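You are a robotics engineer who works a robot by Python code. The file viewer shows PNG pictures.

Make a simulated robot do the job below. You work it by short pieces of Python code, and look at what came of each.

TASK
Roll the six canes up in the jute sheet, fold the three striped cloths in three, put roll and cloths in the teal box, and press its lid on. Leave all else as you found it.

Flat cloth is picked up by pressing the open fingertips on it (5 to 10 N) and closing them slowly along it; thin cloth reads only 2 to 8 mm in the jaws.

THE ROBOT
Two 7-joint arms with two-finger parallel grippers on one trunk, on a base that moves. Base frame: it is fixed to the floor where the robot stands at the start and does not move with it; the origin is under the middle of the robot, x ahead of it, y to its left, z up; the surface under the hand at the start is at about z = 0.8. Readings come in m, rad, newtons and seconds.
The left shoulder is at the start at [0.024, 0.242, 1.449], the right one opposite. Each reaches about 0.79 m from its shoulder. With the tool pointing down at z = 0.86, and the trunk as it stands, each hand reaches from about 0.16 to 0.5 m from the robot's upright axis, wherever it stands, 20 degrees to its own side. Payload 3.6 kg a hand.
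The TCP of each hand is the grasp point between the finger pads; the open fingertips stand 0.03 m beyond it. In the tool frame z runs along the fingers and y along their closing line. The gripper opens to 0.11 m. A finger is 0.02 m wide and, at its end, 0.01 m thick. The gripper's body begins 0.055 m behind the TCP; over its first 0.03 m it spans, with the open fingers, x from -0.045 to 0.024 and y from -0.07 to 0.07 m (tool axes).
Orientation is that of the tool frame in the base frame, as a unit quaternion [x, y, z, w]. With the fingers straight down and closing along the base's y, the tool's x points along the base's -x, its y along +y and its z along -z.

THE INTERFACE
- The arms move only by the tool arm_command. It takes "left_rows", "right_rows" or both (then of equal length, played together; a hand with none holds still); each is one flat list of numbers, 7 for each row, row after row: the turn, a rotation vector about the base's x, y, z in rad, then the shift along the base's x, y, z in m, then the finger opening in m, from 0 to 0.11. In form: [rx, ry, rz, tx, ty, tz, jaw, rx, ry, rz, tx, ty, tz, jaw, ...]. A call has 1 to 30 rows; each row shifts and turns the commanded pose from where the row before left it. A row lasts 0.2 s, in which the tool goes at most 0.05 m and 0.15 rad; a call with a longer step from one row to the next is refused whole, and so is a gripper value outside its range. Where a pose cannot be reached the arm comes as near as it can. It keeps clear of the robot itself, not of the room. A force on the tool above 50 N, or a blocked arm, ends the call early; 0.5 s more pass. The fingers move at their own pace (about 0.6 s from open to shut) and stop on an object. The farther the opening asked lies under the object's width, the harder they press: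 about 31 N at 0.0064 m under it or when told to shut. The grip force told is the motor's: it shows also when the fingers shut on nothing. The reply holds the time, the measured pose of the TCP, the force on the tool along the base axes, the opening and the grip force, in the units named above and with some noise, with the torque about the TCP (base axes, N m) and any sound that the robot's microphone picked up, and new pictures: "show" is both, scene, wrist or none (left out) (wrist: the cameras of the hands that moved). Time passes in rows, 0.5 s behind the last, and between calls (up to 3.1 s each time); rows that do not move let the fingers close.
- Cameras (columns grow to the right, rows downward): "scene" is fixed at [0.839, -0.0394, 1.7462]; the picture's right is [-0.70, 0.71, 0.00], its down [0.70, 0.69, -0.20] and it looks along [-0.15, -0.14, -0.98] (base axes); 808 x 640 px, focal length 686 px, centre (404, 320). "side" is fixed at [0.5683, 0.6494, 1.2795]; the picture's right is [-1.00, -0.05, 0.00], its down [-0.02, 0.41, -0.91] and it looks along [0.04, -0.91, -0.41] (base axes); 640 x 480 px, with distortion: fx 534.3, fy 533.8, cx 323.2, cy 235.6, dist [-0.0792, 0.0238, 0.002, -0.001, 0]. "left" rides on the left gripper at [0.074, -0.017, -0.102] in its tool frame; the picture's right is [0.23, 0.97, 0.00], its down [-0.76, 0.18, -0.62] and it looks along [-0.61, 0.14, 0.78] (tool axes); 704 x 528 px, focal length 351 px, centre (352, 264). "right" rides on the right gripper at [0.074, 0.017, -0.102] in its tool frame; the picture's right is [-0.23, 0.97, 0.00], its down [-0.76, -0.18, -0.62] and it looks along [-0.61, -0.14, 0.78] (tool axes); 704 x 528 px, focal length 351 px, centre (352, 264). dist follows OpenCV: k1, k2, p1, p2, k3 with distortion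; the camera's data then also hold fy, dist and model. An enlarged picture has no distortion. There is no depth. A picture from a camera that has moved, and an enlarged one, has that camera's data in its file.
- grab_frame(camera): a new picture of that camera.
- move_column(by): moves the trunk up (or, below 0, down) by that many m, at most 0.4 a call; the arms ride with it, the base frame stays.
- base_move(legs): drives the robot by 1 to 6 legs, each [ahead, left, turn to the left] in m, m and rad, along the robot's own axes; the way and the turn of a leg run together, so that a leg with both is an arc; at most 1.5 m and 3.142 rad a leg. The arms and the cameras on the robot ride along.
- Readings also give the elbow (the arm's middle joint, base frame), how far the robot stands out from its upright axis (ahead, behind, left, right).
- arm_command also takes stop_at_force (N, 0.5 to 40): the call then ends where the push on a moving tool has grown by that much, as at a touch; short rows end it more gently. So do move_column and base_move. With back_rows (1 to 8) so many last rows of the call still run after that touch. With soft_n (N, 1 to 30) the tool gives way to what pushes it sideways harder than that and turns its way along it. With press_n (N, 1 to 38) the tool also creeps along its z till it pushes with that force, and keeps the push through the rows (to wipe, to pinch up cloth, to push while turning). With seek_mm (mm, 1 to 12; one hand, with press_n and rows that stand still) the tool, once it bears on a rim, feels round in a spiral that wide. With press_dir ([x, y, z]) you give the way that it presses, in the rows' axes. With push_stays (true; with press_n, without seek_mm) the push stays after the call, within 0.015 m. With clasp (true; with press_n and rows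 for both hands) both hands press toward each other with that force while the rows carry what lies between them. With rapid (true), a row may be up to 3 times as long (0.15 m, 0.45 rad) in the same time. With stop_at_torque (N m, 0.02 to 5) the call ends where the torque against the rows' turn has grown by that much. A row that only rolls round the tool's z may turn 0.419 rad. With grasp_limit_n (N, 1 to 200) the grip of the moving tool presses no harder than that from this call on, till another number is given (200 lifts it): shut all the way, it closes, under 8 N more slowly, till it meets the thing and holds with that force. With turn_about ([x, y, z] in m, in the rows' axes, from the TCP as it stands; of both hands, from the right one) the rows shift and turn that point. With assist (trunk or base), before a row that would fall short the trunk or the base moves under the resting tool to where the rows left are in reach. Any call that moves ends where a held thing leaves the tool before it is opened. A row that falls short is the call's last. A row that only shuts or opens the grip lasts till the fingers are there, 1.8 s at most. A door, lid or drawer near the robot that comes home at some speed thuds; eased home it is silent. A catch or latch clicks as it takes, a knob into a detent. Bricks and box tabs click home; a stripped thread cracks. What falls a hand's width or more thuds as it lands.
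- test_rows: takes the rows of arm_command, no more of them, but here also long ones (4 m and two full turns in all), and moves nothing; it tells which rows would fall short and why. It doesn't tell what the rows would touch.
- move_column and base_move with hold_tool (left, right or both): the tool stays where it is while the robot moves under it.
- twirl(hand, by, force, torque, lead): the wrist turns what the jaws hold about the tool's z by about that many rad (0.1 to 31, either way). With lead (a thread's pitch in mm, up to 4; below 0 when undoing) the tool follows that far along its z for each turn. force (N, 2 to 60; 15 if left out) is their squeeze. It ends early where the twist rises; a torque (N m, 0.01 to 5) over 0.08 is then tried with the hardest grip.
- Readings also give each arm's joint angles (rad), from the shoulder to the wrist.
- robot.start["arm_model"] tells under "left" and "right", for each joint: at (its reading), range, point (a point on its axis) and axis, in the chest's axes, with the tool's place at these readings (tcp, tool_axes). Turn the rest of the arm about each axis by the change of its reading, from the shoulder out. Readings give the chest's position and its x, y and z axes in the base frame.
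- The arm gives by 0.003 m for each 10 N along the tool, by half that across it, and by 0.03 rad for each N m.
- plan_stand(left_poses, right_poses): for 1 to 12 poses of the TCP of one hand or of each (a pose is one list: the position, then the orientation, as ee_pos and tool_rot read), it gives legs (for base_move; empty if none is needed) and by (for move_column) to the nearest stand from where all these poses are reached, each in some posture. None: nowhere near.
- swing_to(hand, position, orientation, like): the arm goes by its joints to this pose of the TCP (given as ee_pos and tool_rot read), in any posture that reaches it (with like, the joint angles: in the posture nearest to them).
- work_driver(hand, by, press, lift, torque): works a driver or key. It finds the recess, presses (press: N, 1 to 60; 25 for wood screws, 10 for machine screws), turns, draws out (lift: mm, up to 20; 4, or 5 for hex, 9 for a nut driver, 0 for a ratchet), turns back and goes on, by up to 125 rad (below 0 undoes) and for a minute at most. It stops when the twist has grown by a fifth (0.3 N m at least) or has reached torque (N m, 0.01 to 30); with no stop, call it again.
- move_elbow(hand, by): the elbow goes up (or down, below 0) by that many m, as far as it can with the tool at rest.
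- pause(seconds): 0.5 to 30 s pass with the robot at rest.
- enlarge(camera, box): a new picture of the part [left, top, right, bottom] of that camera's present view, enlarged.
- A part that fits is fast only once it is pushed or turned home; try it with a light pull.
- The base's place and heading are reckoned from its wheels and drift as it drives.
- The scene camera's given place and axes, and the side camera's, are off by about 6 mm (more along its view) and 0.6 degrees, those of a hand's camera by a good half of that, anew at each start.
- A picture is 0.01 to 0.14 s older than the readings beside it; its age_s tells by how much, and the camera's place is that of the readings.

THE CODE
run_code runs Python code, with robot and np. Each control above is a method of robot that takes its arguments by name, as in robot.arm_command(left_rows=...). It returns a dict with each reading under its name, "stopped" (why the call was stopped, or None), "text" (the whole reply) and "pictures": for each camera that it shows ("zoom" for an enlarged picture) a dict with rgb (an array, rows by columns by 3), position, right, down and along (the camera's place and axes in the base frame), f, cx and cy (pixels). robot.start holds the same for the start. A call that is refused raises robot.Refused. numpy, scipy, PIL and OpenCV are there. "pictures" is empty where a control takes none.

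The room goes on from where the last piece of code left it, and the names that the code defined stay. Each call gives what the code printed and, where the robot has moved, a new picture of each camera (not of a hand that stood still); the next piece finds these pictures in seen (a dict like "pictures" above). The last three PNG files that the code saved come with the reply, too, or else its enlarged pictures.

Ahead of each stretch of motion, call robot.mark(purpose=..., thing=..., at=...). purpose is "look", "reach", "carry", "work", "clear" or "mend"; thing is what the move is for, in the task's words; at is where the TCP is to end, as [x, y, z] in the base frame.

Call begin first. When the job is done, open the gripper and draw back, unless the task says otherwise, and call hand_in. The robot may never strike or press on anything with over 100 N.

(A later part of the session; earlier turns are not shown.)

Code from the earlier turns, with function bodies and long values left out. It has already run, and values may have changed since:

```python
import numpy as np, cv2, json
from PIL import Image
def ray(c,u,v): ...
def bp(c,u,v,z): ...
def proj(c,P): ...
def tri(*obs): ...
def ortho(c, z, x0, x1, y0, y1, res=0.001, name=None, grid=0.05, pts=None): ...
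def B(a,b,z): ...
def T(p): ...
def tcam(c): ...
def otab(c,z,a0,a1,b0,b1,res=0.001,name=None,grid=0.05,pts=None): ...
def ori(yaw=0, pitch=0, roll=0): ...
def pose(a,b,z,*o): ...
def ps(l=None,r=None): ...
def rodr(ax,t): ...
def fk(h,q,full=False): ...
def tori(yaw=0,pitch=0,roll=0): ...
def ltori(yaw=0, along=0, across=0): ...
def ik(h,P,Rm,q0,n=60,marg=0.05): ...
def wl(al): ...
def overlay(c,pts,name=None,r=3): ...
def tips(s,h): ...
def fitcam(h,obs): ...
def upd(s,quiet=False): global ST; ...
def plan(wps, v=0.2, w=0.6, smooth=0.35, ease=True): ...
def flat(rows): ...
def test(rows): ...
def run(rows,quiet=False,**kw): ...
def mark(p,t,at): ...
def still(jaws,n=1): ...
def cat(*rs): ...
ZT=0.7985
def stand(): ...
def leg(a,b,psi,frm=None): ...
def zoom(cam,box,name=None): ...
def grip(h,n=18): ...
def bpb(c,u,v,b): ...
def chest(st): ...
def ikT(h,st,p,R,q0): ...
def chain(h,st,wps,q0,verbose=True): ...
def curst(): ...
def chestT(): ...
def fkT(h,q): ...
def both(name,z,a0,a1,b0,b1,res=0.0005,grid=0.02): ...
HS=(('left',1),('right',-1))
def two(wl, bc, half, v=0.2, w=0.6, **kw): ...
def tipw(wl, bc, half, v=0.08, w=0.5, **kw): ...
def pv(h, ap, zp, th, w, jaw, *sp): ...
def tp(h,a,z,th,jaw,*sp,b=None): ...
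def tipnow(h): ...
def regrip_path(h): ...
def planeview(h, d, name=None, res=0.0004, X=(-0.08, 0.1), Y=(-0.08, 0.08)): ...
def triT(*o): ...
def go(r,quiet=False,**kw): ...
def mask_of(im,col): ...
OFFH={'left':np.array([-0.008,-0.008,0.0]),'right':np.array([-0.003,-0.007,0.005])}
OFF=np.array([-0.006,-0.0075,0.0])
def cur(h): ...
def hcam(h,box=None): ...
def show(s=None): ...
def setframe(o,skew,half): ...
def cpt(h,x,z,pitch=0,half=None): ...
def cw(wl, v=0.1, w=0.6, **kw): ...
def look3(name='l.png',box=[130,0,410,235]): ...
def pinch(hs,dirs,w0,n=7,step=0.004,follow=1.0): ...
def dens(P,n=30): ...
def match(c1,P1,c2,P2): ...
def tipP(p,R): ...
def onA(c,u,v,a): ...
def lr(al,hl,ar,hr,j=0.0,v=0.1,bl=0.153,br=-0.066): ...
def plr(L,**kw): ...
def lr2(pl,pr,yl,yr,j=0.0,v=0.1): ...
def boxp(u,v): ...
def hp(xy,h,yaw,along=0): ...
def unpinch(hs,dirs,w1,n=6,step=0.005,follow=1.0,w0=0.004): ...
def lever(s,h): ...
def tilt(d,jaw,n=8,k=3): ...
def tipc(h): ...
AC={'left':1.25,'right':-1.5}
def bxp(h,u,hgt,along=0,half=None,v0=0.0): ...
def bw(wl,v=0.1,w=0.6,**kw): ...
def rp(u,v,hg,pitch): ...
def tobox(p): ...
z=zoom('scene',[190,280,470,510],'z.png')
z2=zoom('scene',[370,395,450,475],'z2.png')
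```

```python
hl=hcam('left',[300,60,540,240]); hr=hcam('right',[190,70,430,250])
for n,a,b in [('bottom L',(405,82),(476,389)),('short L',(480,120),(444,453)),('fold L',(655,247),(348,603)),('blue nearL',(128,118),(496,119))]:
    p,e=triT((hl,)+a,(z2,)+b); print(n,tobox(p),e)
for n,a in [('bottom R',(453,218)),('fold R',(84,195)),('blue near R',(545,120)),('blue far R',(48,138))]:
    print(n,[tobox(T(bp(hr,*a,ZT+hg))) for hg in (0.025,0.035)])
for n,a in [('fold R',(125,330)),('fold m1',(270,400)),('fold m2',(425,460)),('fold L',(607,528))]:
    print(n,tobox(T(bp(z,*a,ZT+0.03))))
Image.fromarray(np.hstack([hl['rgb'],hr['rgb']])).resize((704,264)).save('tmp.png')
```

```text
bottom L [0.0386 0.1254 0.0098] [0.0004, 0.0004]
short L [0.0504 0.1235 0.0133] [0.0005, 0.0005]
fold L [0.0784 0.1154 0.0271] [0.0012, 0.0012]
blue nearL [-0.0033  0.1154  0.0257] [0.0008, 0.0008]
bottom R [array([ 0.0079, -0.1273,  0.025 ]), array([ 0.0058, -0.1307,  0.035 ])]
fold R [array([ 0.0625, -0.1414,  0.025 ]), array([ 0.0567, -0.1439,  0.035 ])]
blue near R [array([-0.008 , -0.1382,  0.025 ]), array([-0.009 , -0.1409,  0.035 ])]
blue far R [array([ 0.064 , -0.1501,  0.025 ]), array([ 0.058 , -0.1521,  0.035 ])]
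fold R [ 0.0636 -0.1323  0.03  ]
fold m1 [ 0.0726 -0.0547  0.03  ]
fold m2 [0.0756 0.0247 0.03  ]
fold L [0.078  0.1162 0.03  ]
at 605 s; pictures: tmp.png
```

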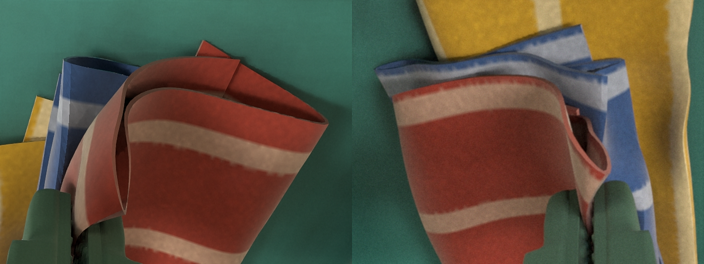

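```python
def cw2(wl,v=0.1,w=0.6,**kw):
    pk=lambda x,i: x[i] if isinstance(x,tuple) else x
    W={h:[cpt(h,pk(x[0],i),pk(x[1],i),pk(x[2],i))+(x[3],)+tuple(x[4:]) for x in wl] for i,(h,sg) in enumerate(HS)}
    return plan(W,v,w,**kw)
mark('mend','red striped cloth',cpt('left',0.045,0.112,12)[0])
r=cw2([(0.028,0.075,8,0.0,0.08),((0.035,0.03),(0.12,0.125),8,0.0,0.1),((0.015,0.01),(0.175,0.185),3,0.0,0.1),(-0.02,(0.19,0.20),0,0.0,0.1),((-0.058,-0.053),(0.17,0.18),0,0.0,0.08),((-0.062,-0.055),(0.143,0.153),0,0.0,0.07),((-0.018,-0.012),(0.134,0.145),3,0.0,0.07),((0.02,0.028),(0.125,0.136),8,0.0,0.07),((0.045,0.053),(0.112,0.123),12,0.0,0.06)])
s=go(r)
z=zoom('scene',[190,280,470,510],'z.png'); zs=zoom('side',[120,190,260,320],'zs.png')
```

```text
t 610.1 stopped: None
  left tip [ 0.7475 -0.3788  0.9106] z [ 0.2   0.02 -0.98] yaw -85.5 w 0.0028 g 11.2 F [-0.2 -0.2  0.7] q [ 1.75 -0.   -1.28  0.57  1.77 -1.83 -0.46] el [ 0.43 -0.29  1.1 ]
  right tip [ 0.7702 -0.5561  0.9215] z [ 0.2   0.02 -0.98] yaw 94.8 w 0.0024 g 31.1 F [-0.7  0.8 -0.2] q [ 1.81 -0.04 -1.37  0.45  1.87 -1.8  -0.52] el [ 0.46 -0.7   1.12]
   stops so far: 1
at 610 s; pictures: scene, right, left, side, z.png, zs.png
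```

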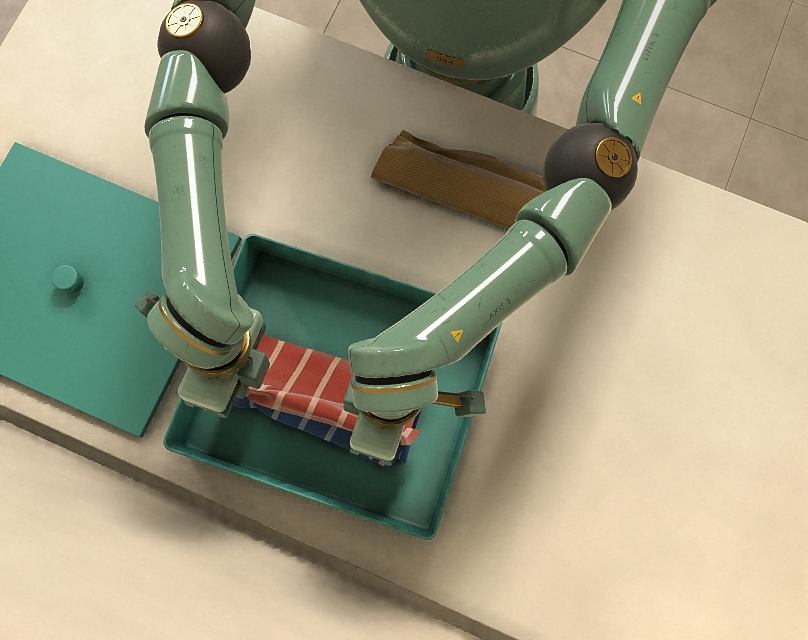

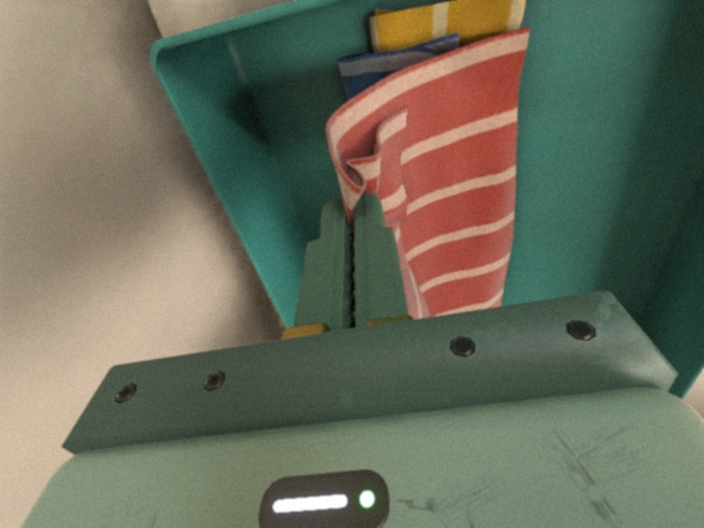

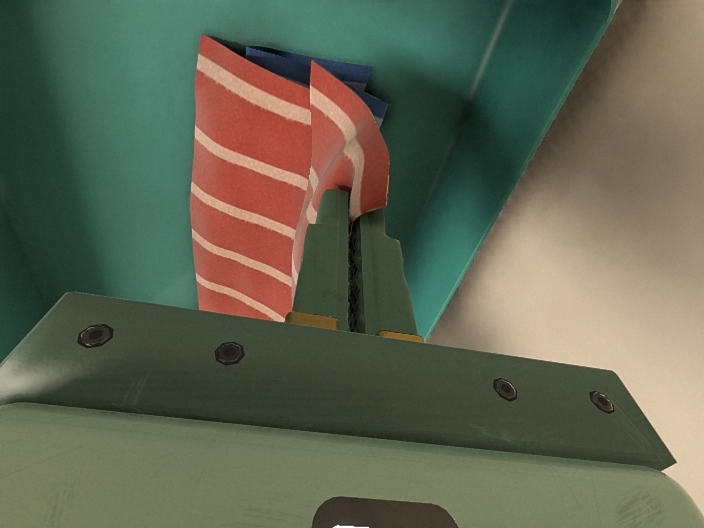

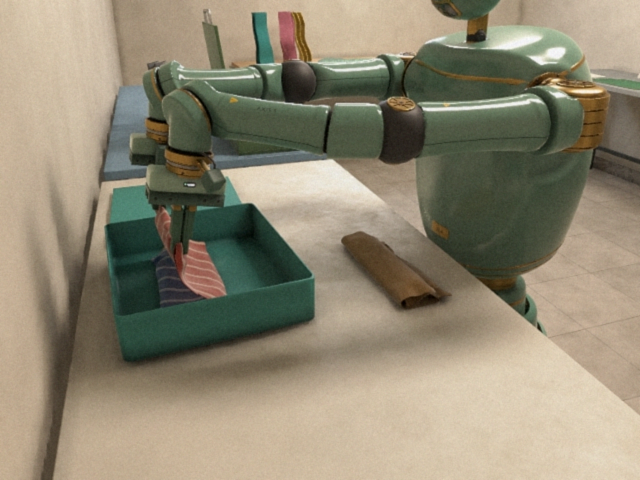

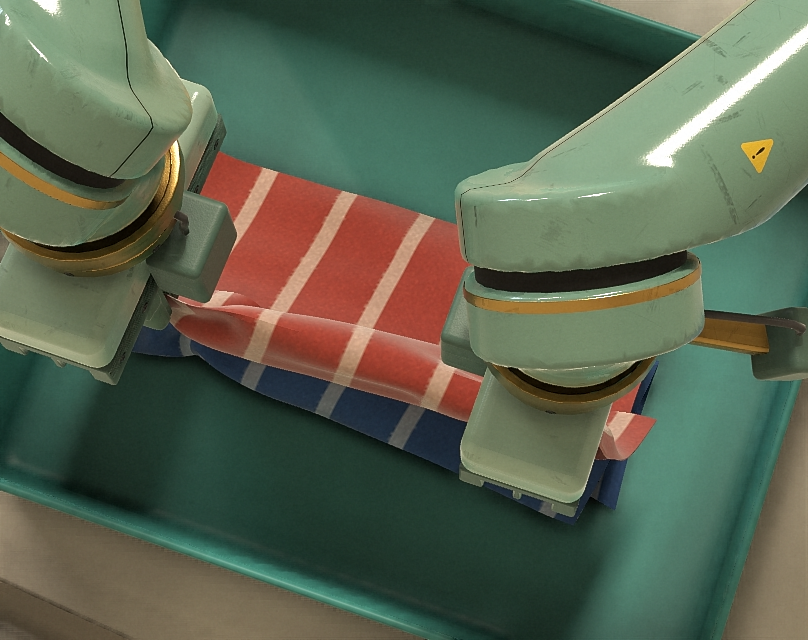

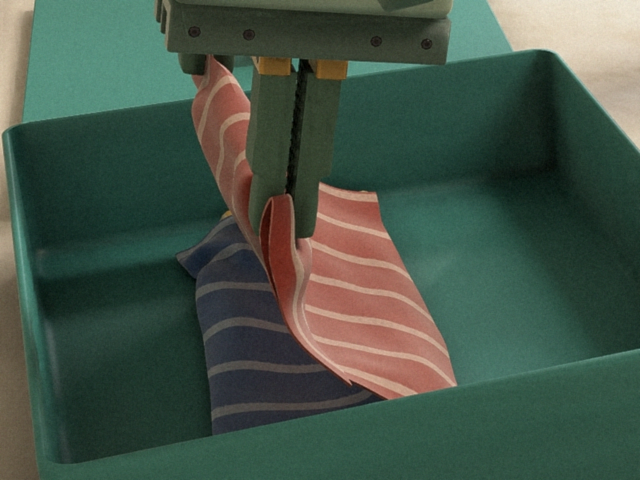

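```python
mark('work','red striped cloth',cpt('left',0.075,0.095,20)[0])
s=go(cw2([((0.066,0.072),(0.106,0.117),18,0.0,0.05),((0.076,0.080),(0.094,0.103),20,0.0,0.04)]))
hl=hcam('left'); hr=hcam('right')
z=zoom('scene',[190,280,470,510],'z.png'); zs=zoom('side',[120,190,260,320],'zs.png')
```

```text
t 611.9 stopped: None
  left tip [ 0.778  -0.3764  0.8924] z [ 0.35  0.03 -0.94] yaw -84.9 w 0.0028 g 11.2 F [-0.1  0.1  0.3] q [ 1.71  0.02 -1.32  0.6   1.6  -1.59 -0.52] el [ 0.43 -0.29  1.09]
  right tip [ 0.7969 -0.5528  0.9015] z [ 0.34  0.03 -0.94] yaw 94.8 w 0.0024 g 31.4 F [-1.1  0.8 -0.1] q [ 1.76  0.01 -1.42  0.56  1.7  -1.58 -0.53] el [ 0.46 -0.72  1.1 ]
   stops so far: 1
at 612 s; pictures: scene, right, left, side, z.png, zs.png
```

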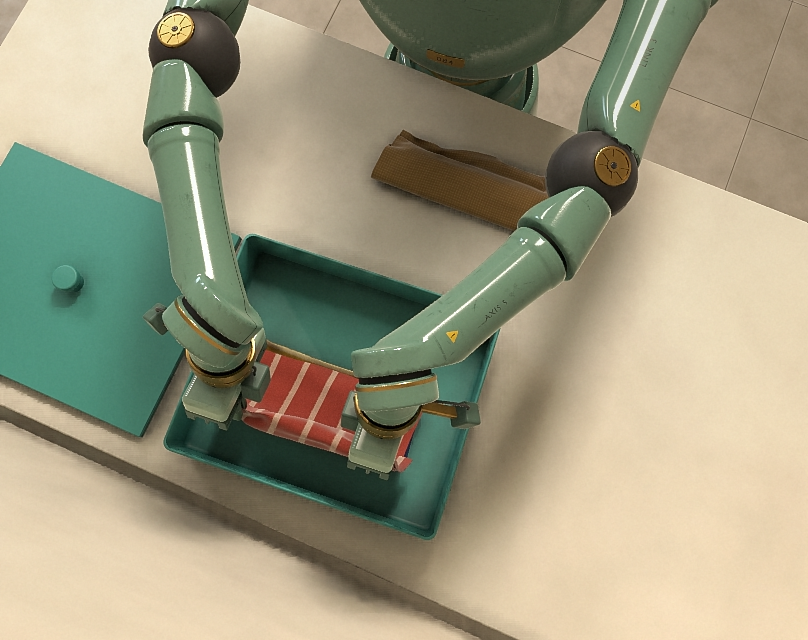

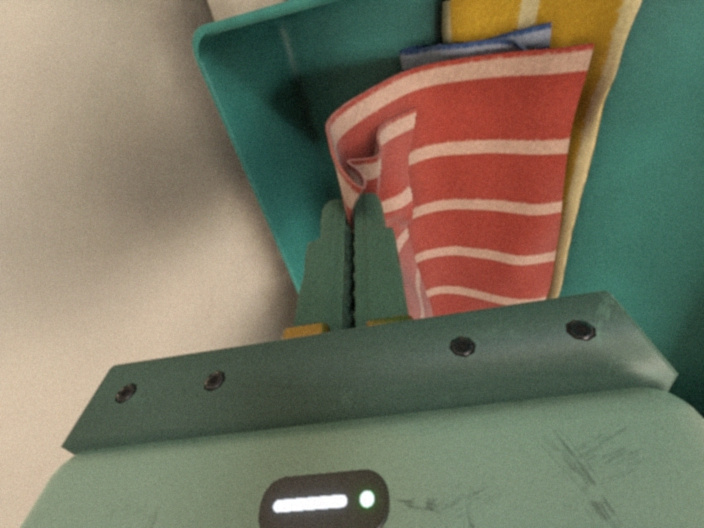

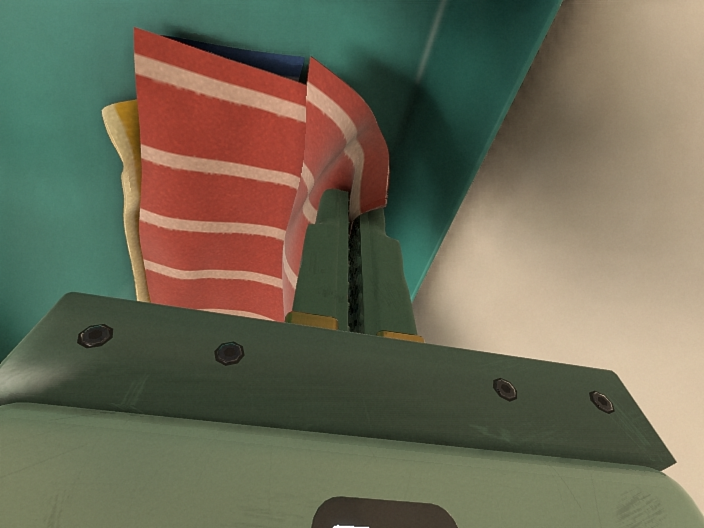

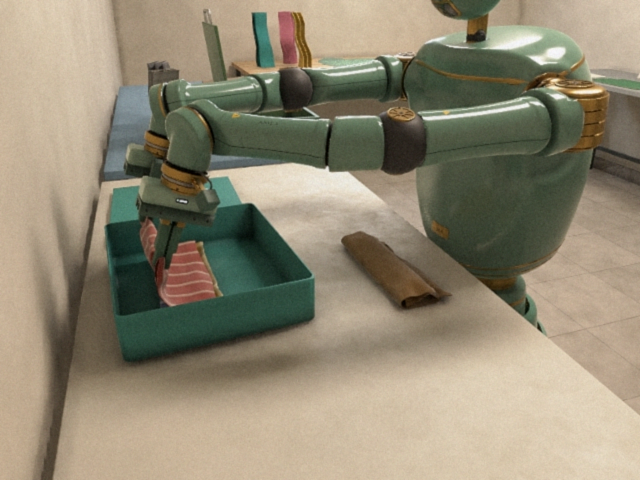

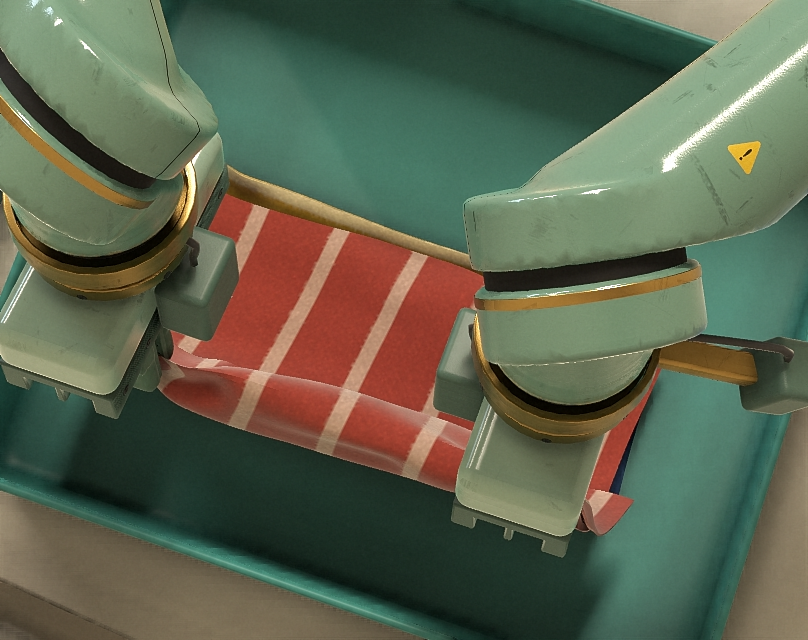

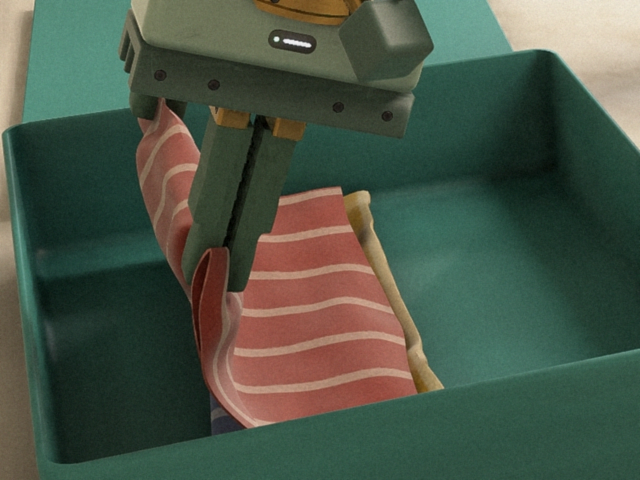

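```python
print('L corner',[tobox(T(bp(hl,135,28,ZT+hg))) for hg in (0.025,0.035)])
p,e=triT((hr,592,45),(zs,341,188)); print('R corner',tobox(p),e)
p,e=triT((hl,310,57),(z,632,498)); print('short L',tobox(p),e)
for a in [(255,205),(340,230),(420,252)]: print(tobox(T(bp(z,*a,ZT+0.033))))
print('short R',[tobox(T(bp(hr,416,112,ZT+hg))) for hg in (0.04,0.05,0.06)])
```

```text
L corner [array([-0.0017,  0.117 ,  0.025 ]), array([-0.0007,  0.1188,  0.035 ])]
R corner [-0.0137 -0.1376  0.0315] [0.0048, 0.0048]
short L [0.0616 0.1233 0.0517] [0.0005, 0.0005]
[-0.0127 -0.094   0.033 ]
[-0.0143 -0.0508  0.033 ]
[-0.0165 -0.0105  0.033 ]
short R [array([ 0.0645, -0.1231,  0.04  ]), array([ 0.062 , -0.1262,  0.05  ]), array([ 0.0595, -0.1293,  0.06  ])]
at 612 s; pictures: none, as the robot has not moved
```

```python
mark('work','red striped cloth',cpt('left',0.012,0.043,5)[0])
s=go(cw2([((0.066,0.067),(0.090,0.098),17,0.0,0.05),((0.049,0.046),(0.086,0.093),13,0.0,0.05),((0.030,0.024),(0.073,0.078),9,0.0,0.05),((0.018,0.011),(0.058,0.060),6,0.0,0.05),((0.011,0.003),(0.043,0.043),5,0.0,0.04)]))
zl=hcam('left',[280,50,540,245]); zr=hcam('right',[170,60,430,255])
Image.fromarray(np.hstack([zl['rgb'],zr['rgb']])).save('lr.png')
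z=zoom('scene',[190,280,470,510],'z.png'); zs=zoom('side',[120,190,260,320],'zs.png')
```

```text
t 614.7 stopped: None
  left tip [ 0.7136 -0.3806  0.842 ] z [ 0.09  0.01 -1.  ] yaw -85.4 w 0.0028 g 11.6 F [-0.1 -0.1  0.8] q [ 1.61  0.05 -1.27  0.69  1.77 -1.86 -0.38] el [ 0.42 -0.28  1.06]
  right tip [ 0.7213 -0.5592  0.8419] z [ 0.09  0.01 -1.  ] yaw 94.8 w 0.0024 g 31.2 F [-0.7  0.6 -0.1] q [ 1.67  0.11 -1.44  0.8   1.92 -1.81 -0.32] el [ 0.47 -0.75  1.07]
   stops so far: 1
at 615 s; pictures: scene, right, left, side, lr.png, z.png, zs.png
```

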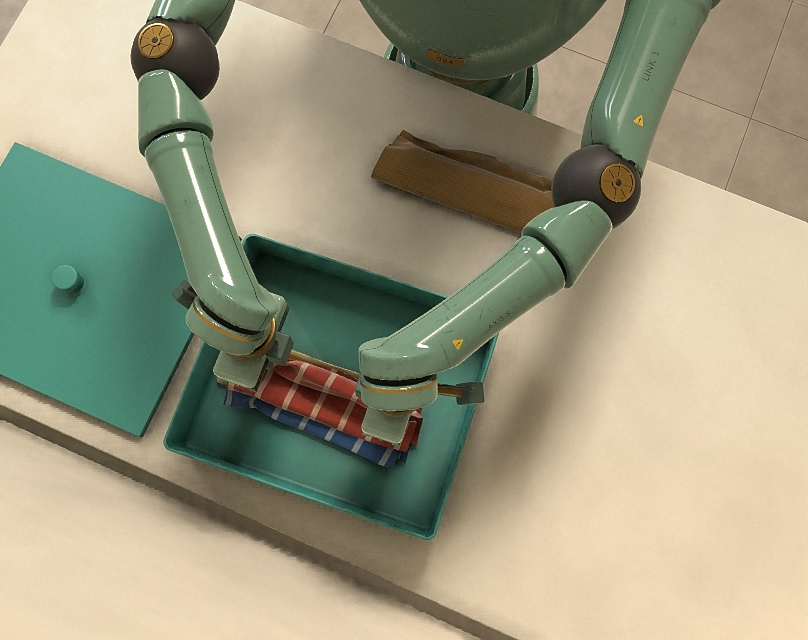

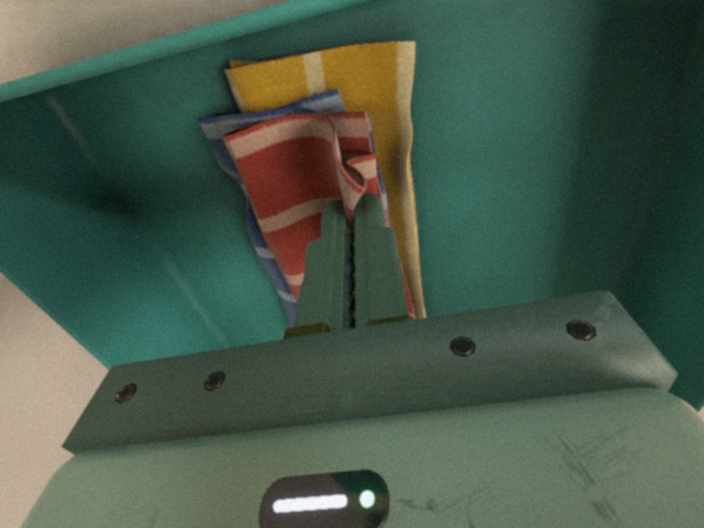

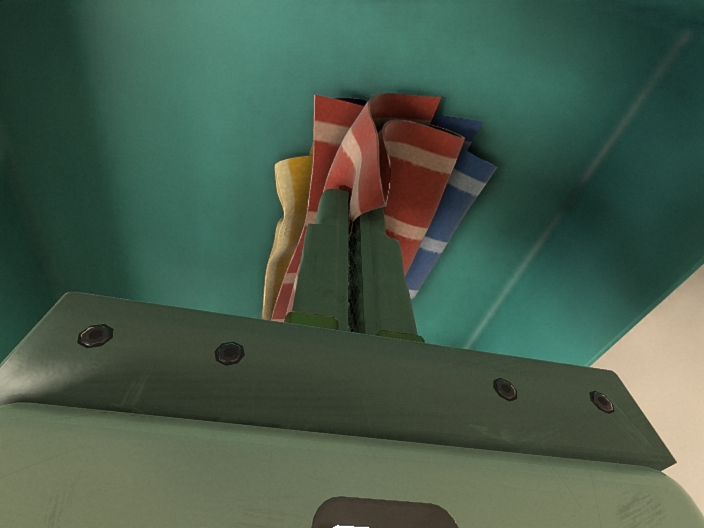

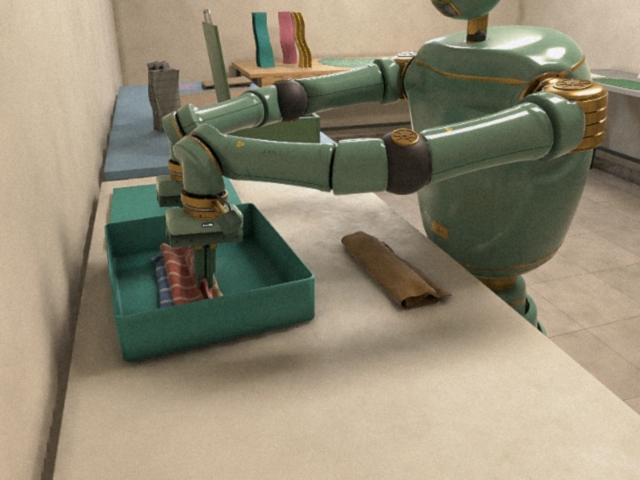

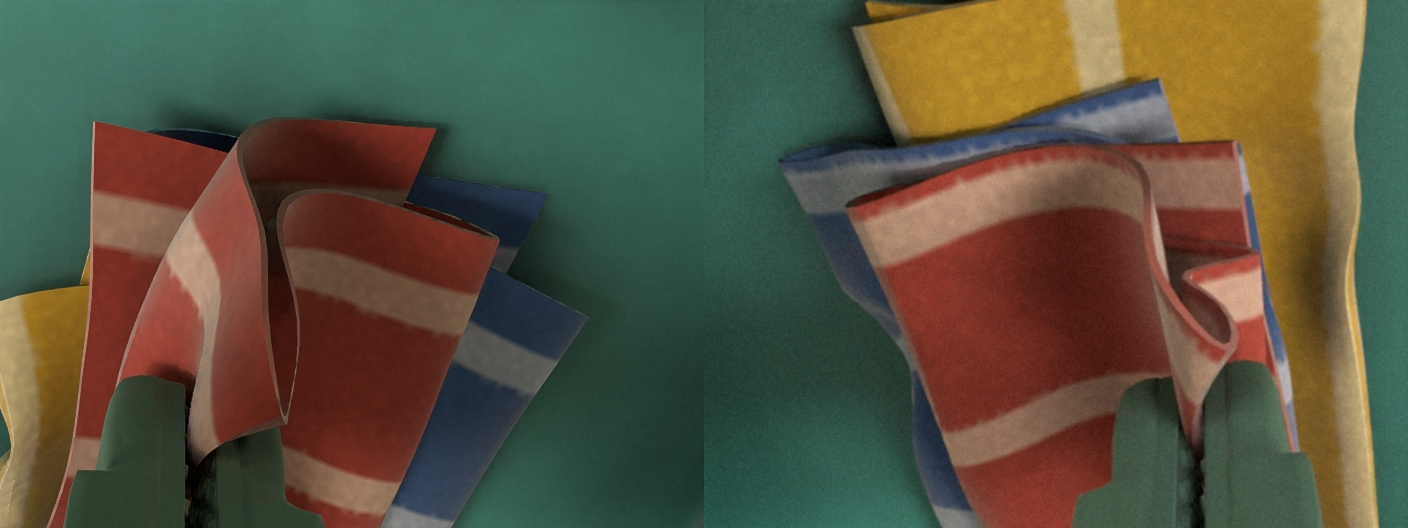

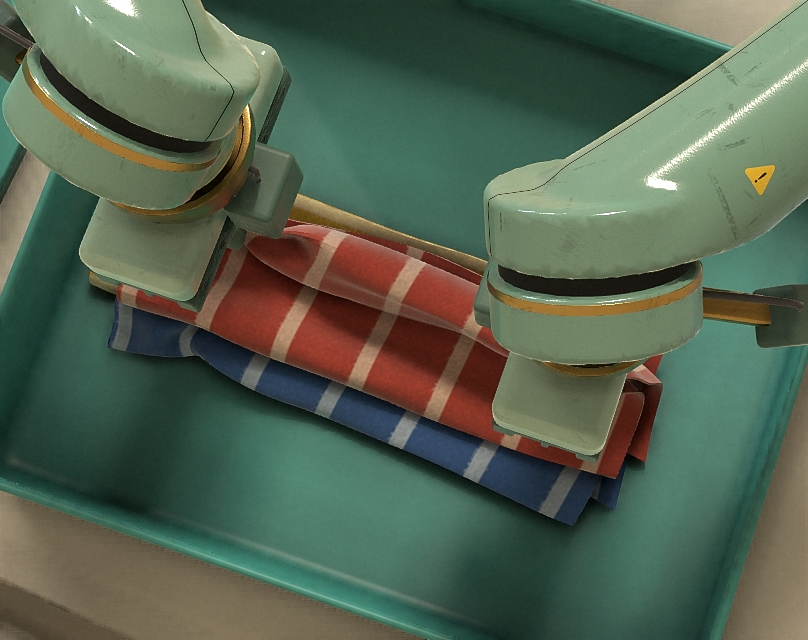

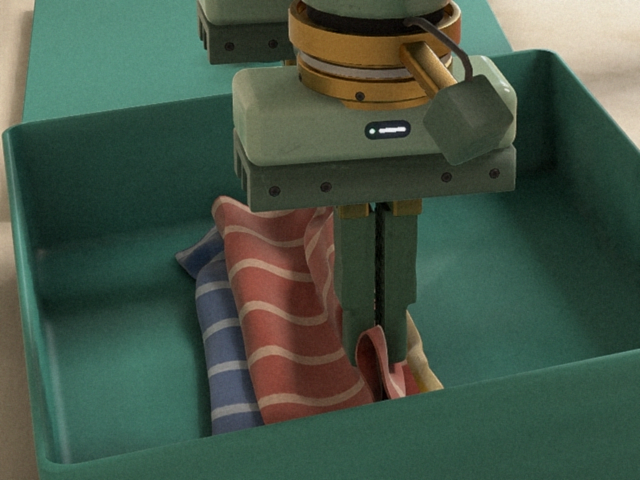

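```python
zr=zoom('right',[310,100,430,320],'zr.png'); z2=zoom('scene',[265,335,385,415],'z2.png'); zl=zoom('left',[260,150,400,330],'zl.png')
```

```text
at 615 s; pictures: zr.png, z2.png, zl.png
```

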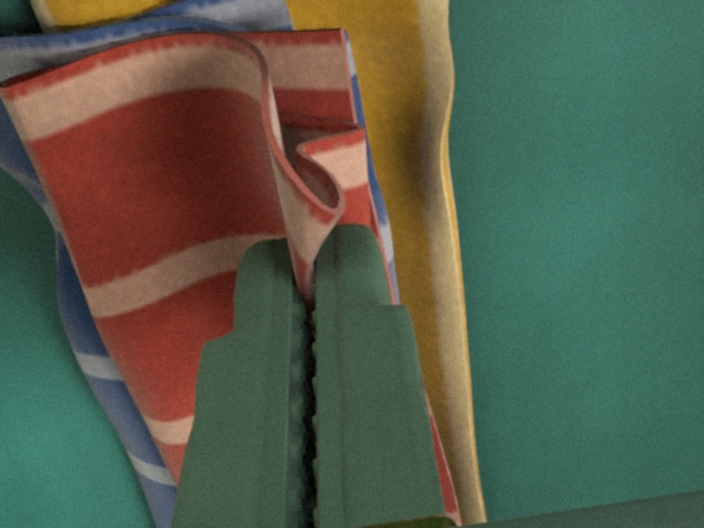

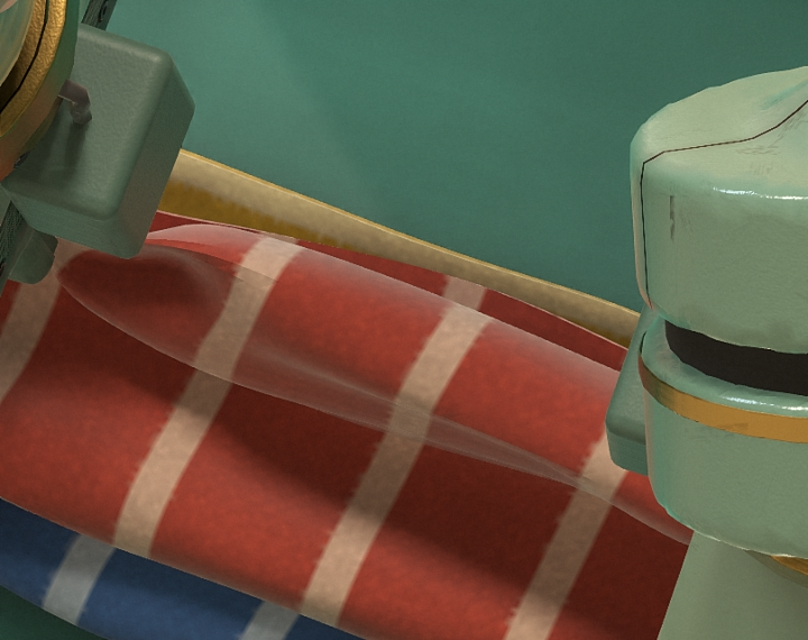

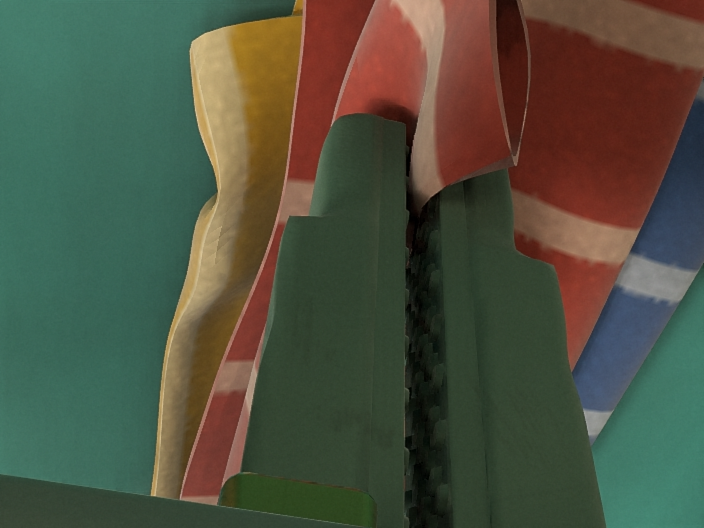

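```python
mark('clear','red striped cloth',cpt('left',-0.06,0.15,0)[0])
s=go(cw2([((0.011,0.003),0.043,5,0.016,0.05),((0.004,-0.003),0.047,4,0.018,0.04),((-0.010,-0.014),0.054,2,0.018,0.04),((-0.022,-0.026),0.075,0,0.02,0.08),(-0.06,0.15,0,0.04,0.15)]))
z=zoom('scene',[190,280,470,510],'z.png'); zs=zoom('side',[120,190,260,320],'zs.png')
```

```text
t 617.7 stopped: None
  left tip [ 0.6427 -0.3875  0.9484] z [-0.01 -0.   -1.  ] yaw -85.3 w 0.0383 g 0.1 F [-0.1 -0.1  0.8] q [ 1.78  0.24 -1.33  1.13  2.26 -2.23  0.1 ] el [ 0.42 -0.22  1.11]
  right tip [ 0.6571 -0.565   0.9484] z [ 0. -0. -1.] yaw 94.9 w 0.0408 g 0.0 F [-0.7  0.6 -0.2] q [ 1.86  0.26 -1.46  1.16  2.31 -2.12  0.06] el [ 0.47 -0.8   1.13]
   stops so far: 1
at 618 s; pictures: scene, right, left, side, z.png, zs.png
```

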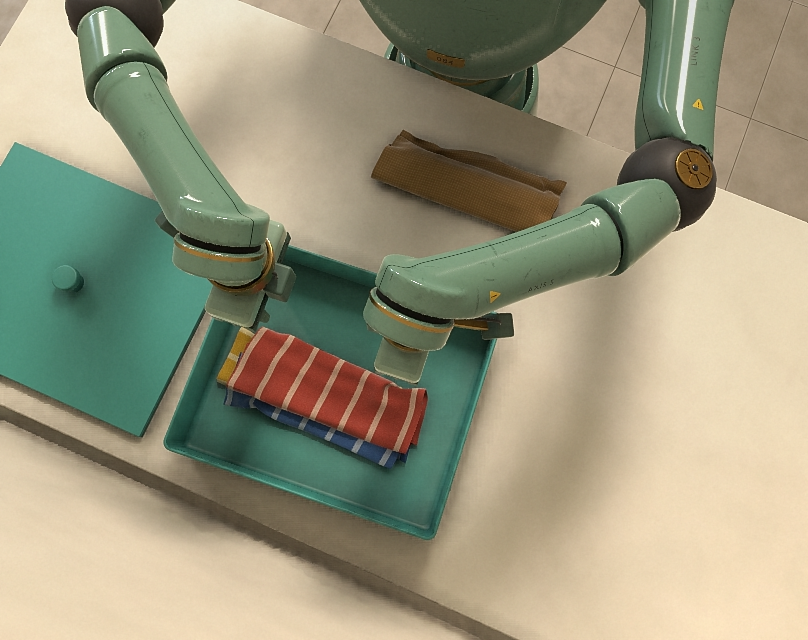

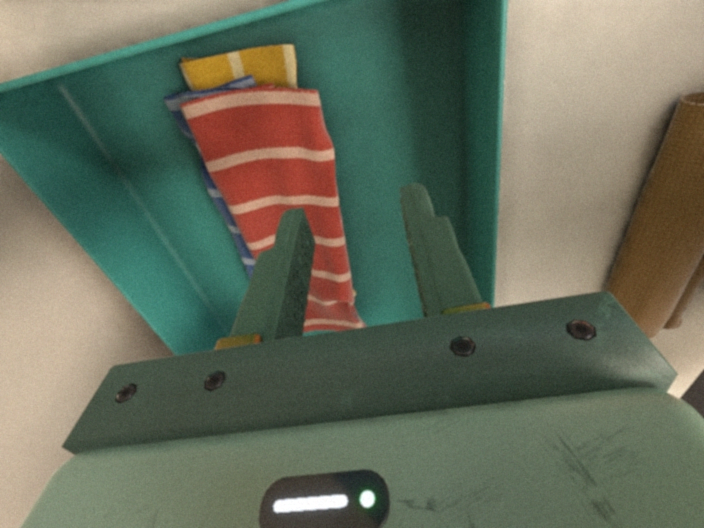

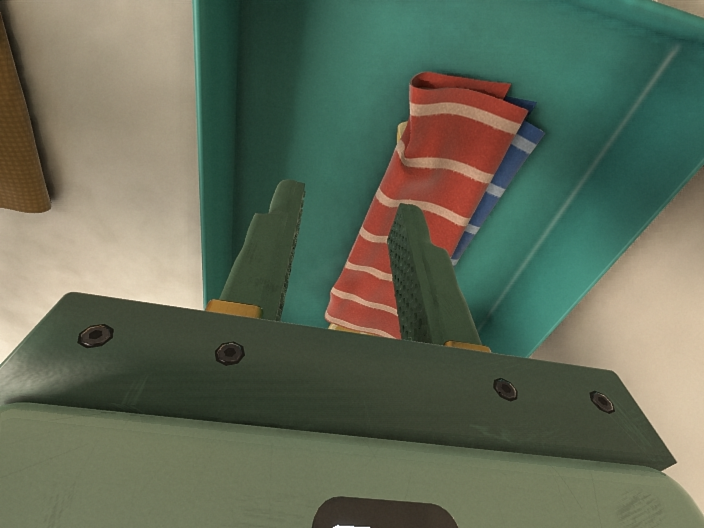

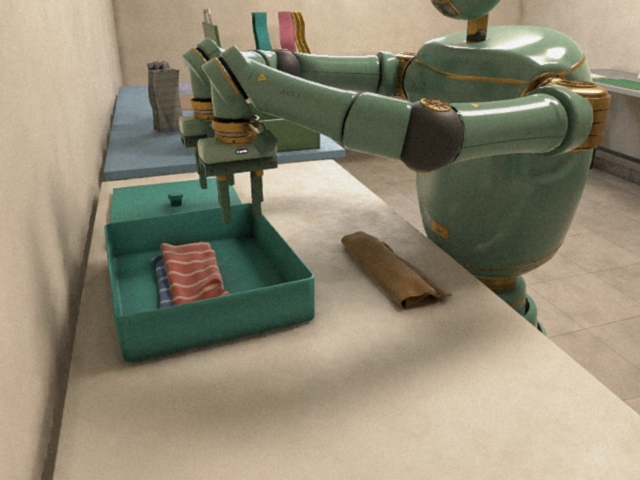

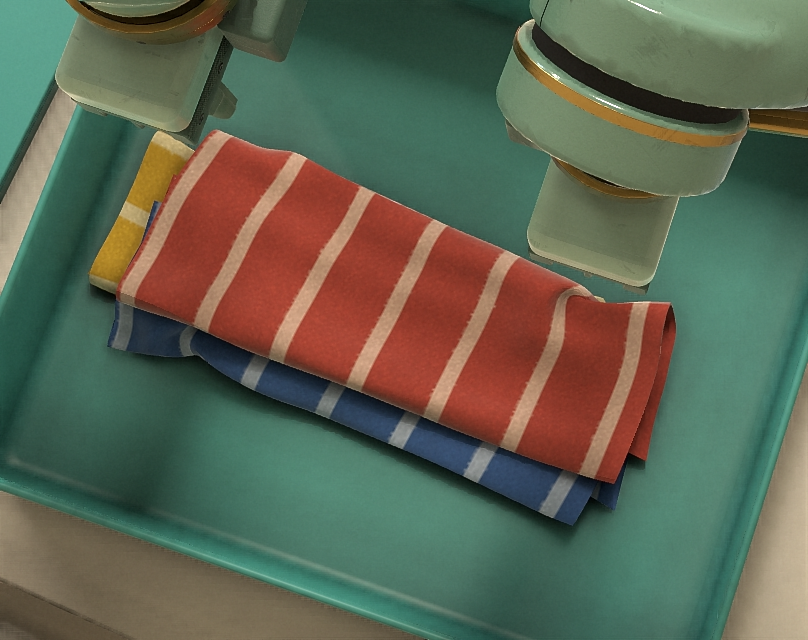

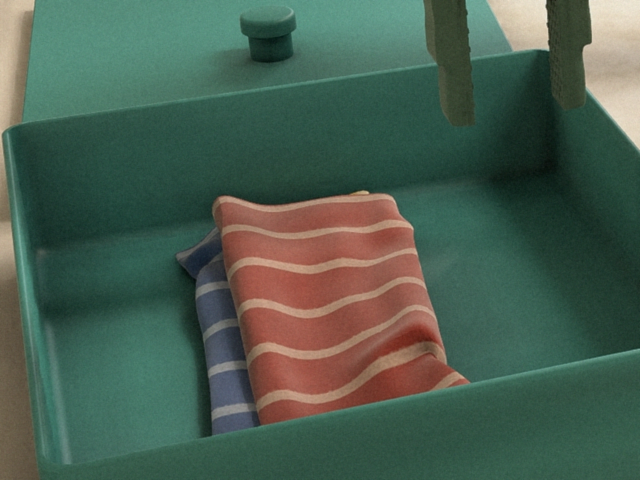

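```python
for n,a,b in [('red nearR',(217,131),(392,197)),('red farR',(117,291),(216,200)),('red near left bump',(572,291),(430,335))]:
    p,e=triT((z,)+a,(zs,)+b); print(n,tobox(p),e)
for n,a,hg in [('red nearR',(217,131),0.04),('n2',(368,187),0.04),('n3',(508,253),0.04),('nearL',(670,303),0.025),('farL',(613,481),0.035),('f3',(432,419),0.04),('f2',(278,360),0.04),('farR',(117,291),0.04)]:
    print(n,tobox(T(bp(z,*a,ZT+hg))))
zr_=zoom('scene',[350,100,590,260],'zroll.png')
otab(zr_,ZT+0.018,0.27,0.46,-0.60,-0.24,0.0004,'oroll.png',grid=0.02)
zs2=zoom('side',[330,220,470,325],'zs2.png')
```

```text
red nearR [-0.0426 -0.126   0.027 ] [0.0009, 0.0009]
red farR [ 0.0473 -0.1413  0.0355] [0.0002, 0.0002]
red near left bump [-0.0211  0.0656  0.044 ] [0.0002, 0.0002]
red nearR [-0.0401 -0.1227  0.04  ]
n2 [-0.0375 -0.0439  0.04  ]
n3 [-0.0288  0.0305  0.04  ]
nearL [-0.0323  0.1113  0.025 ]
farL [0.0567 0.112  0.035 ]
f3 [0.0567 0.0224 0.04  ]
f2 [ 0.0538 -0.0559  0.04  ]
farR [ 0.0476 -0.14    0.04  ]
at 618 s; pictures: zroll.png, oroll.png, zs2.png
```

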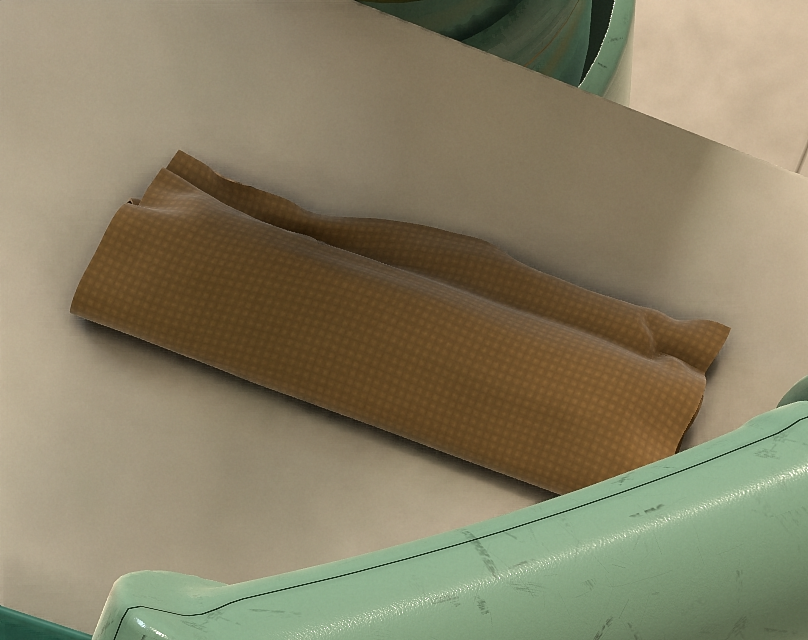

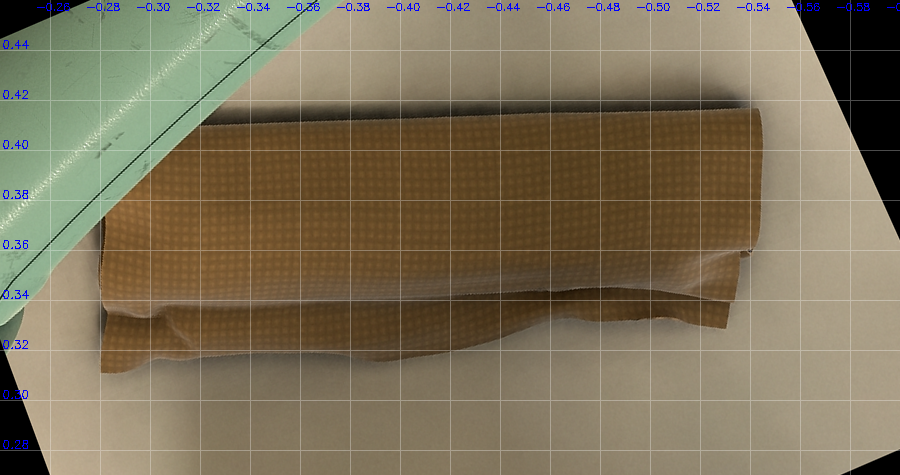

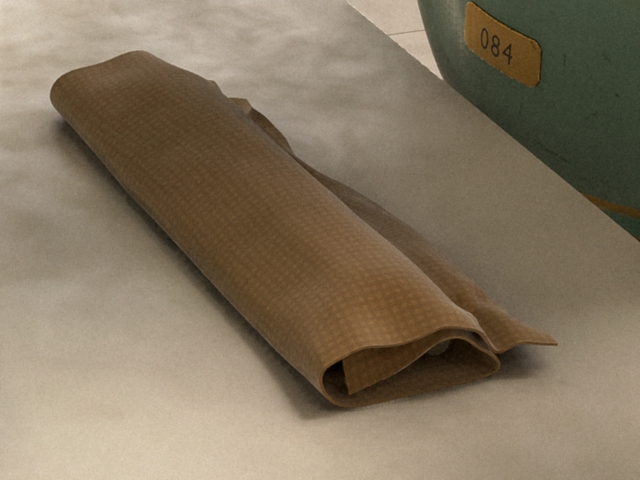

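```python
print(curst(),AC,OFF,OFFH)
ho=[hcam('left'),hcam('right')]; sc=zoom('scene',[150,200,520,560])
ims=[otab(c,0.877,0.53,0.88,-0.68,-0.26,0.0008,grid=0.02) for c in ho+[sc]]
Image.fromarray(np.hstack(ims)).save('rim.png')
```

```text
(np.float64(0.04109521699177084), np.float64(-0.5326082274399422), np.float64(4.969579678452456), 1.1121) {'left': 1.25, 'right': -1.5} [-0.0075 -0.012   0.    ] {'left': array([-0.007 , -0.0115,  0.    ]), 'right': array([-0.008 , -0.0125,  0.005 ])}
at 618 s; pictures: rim.png
```

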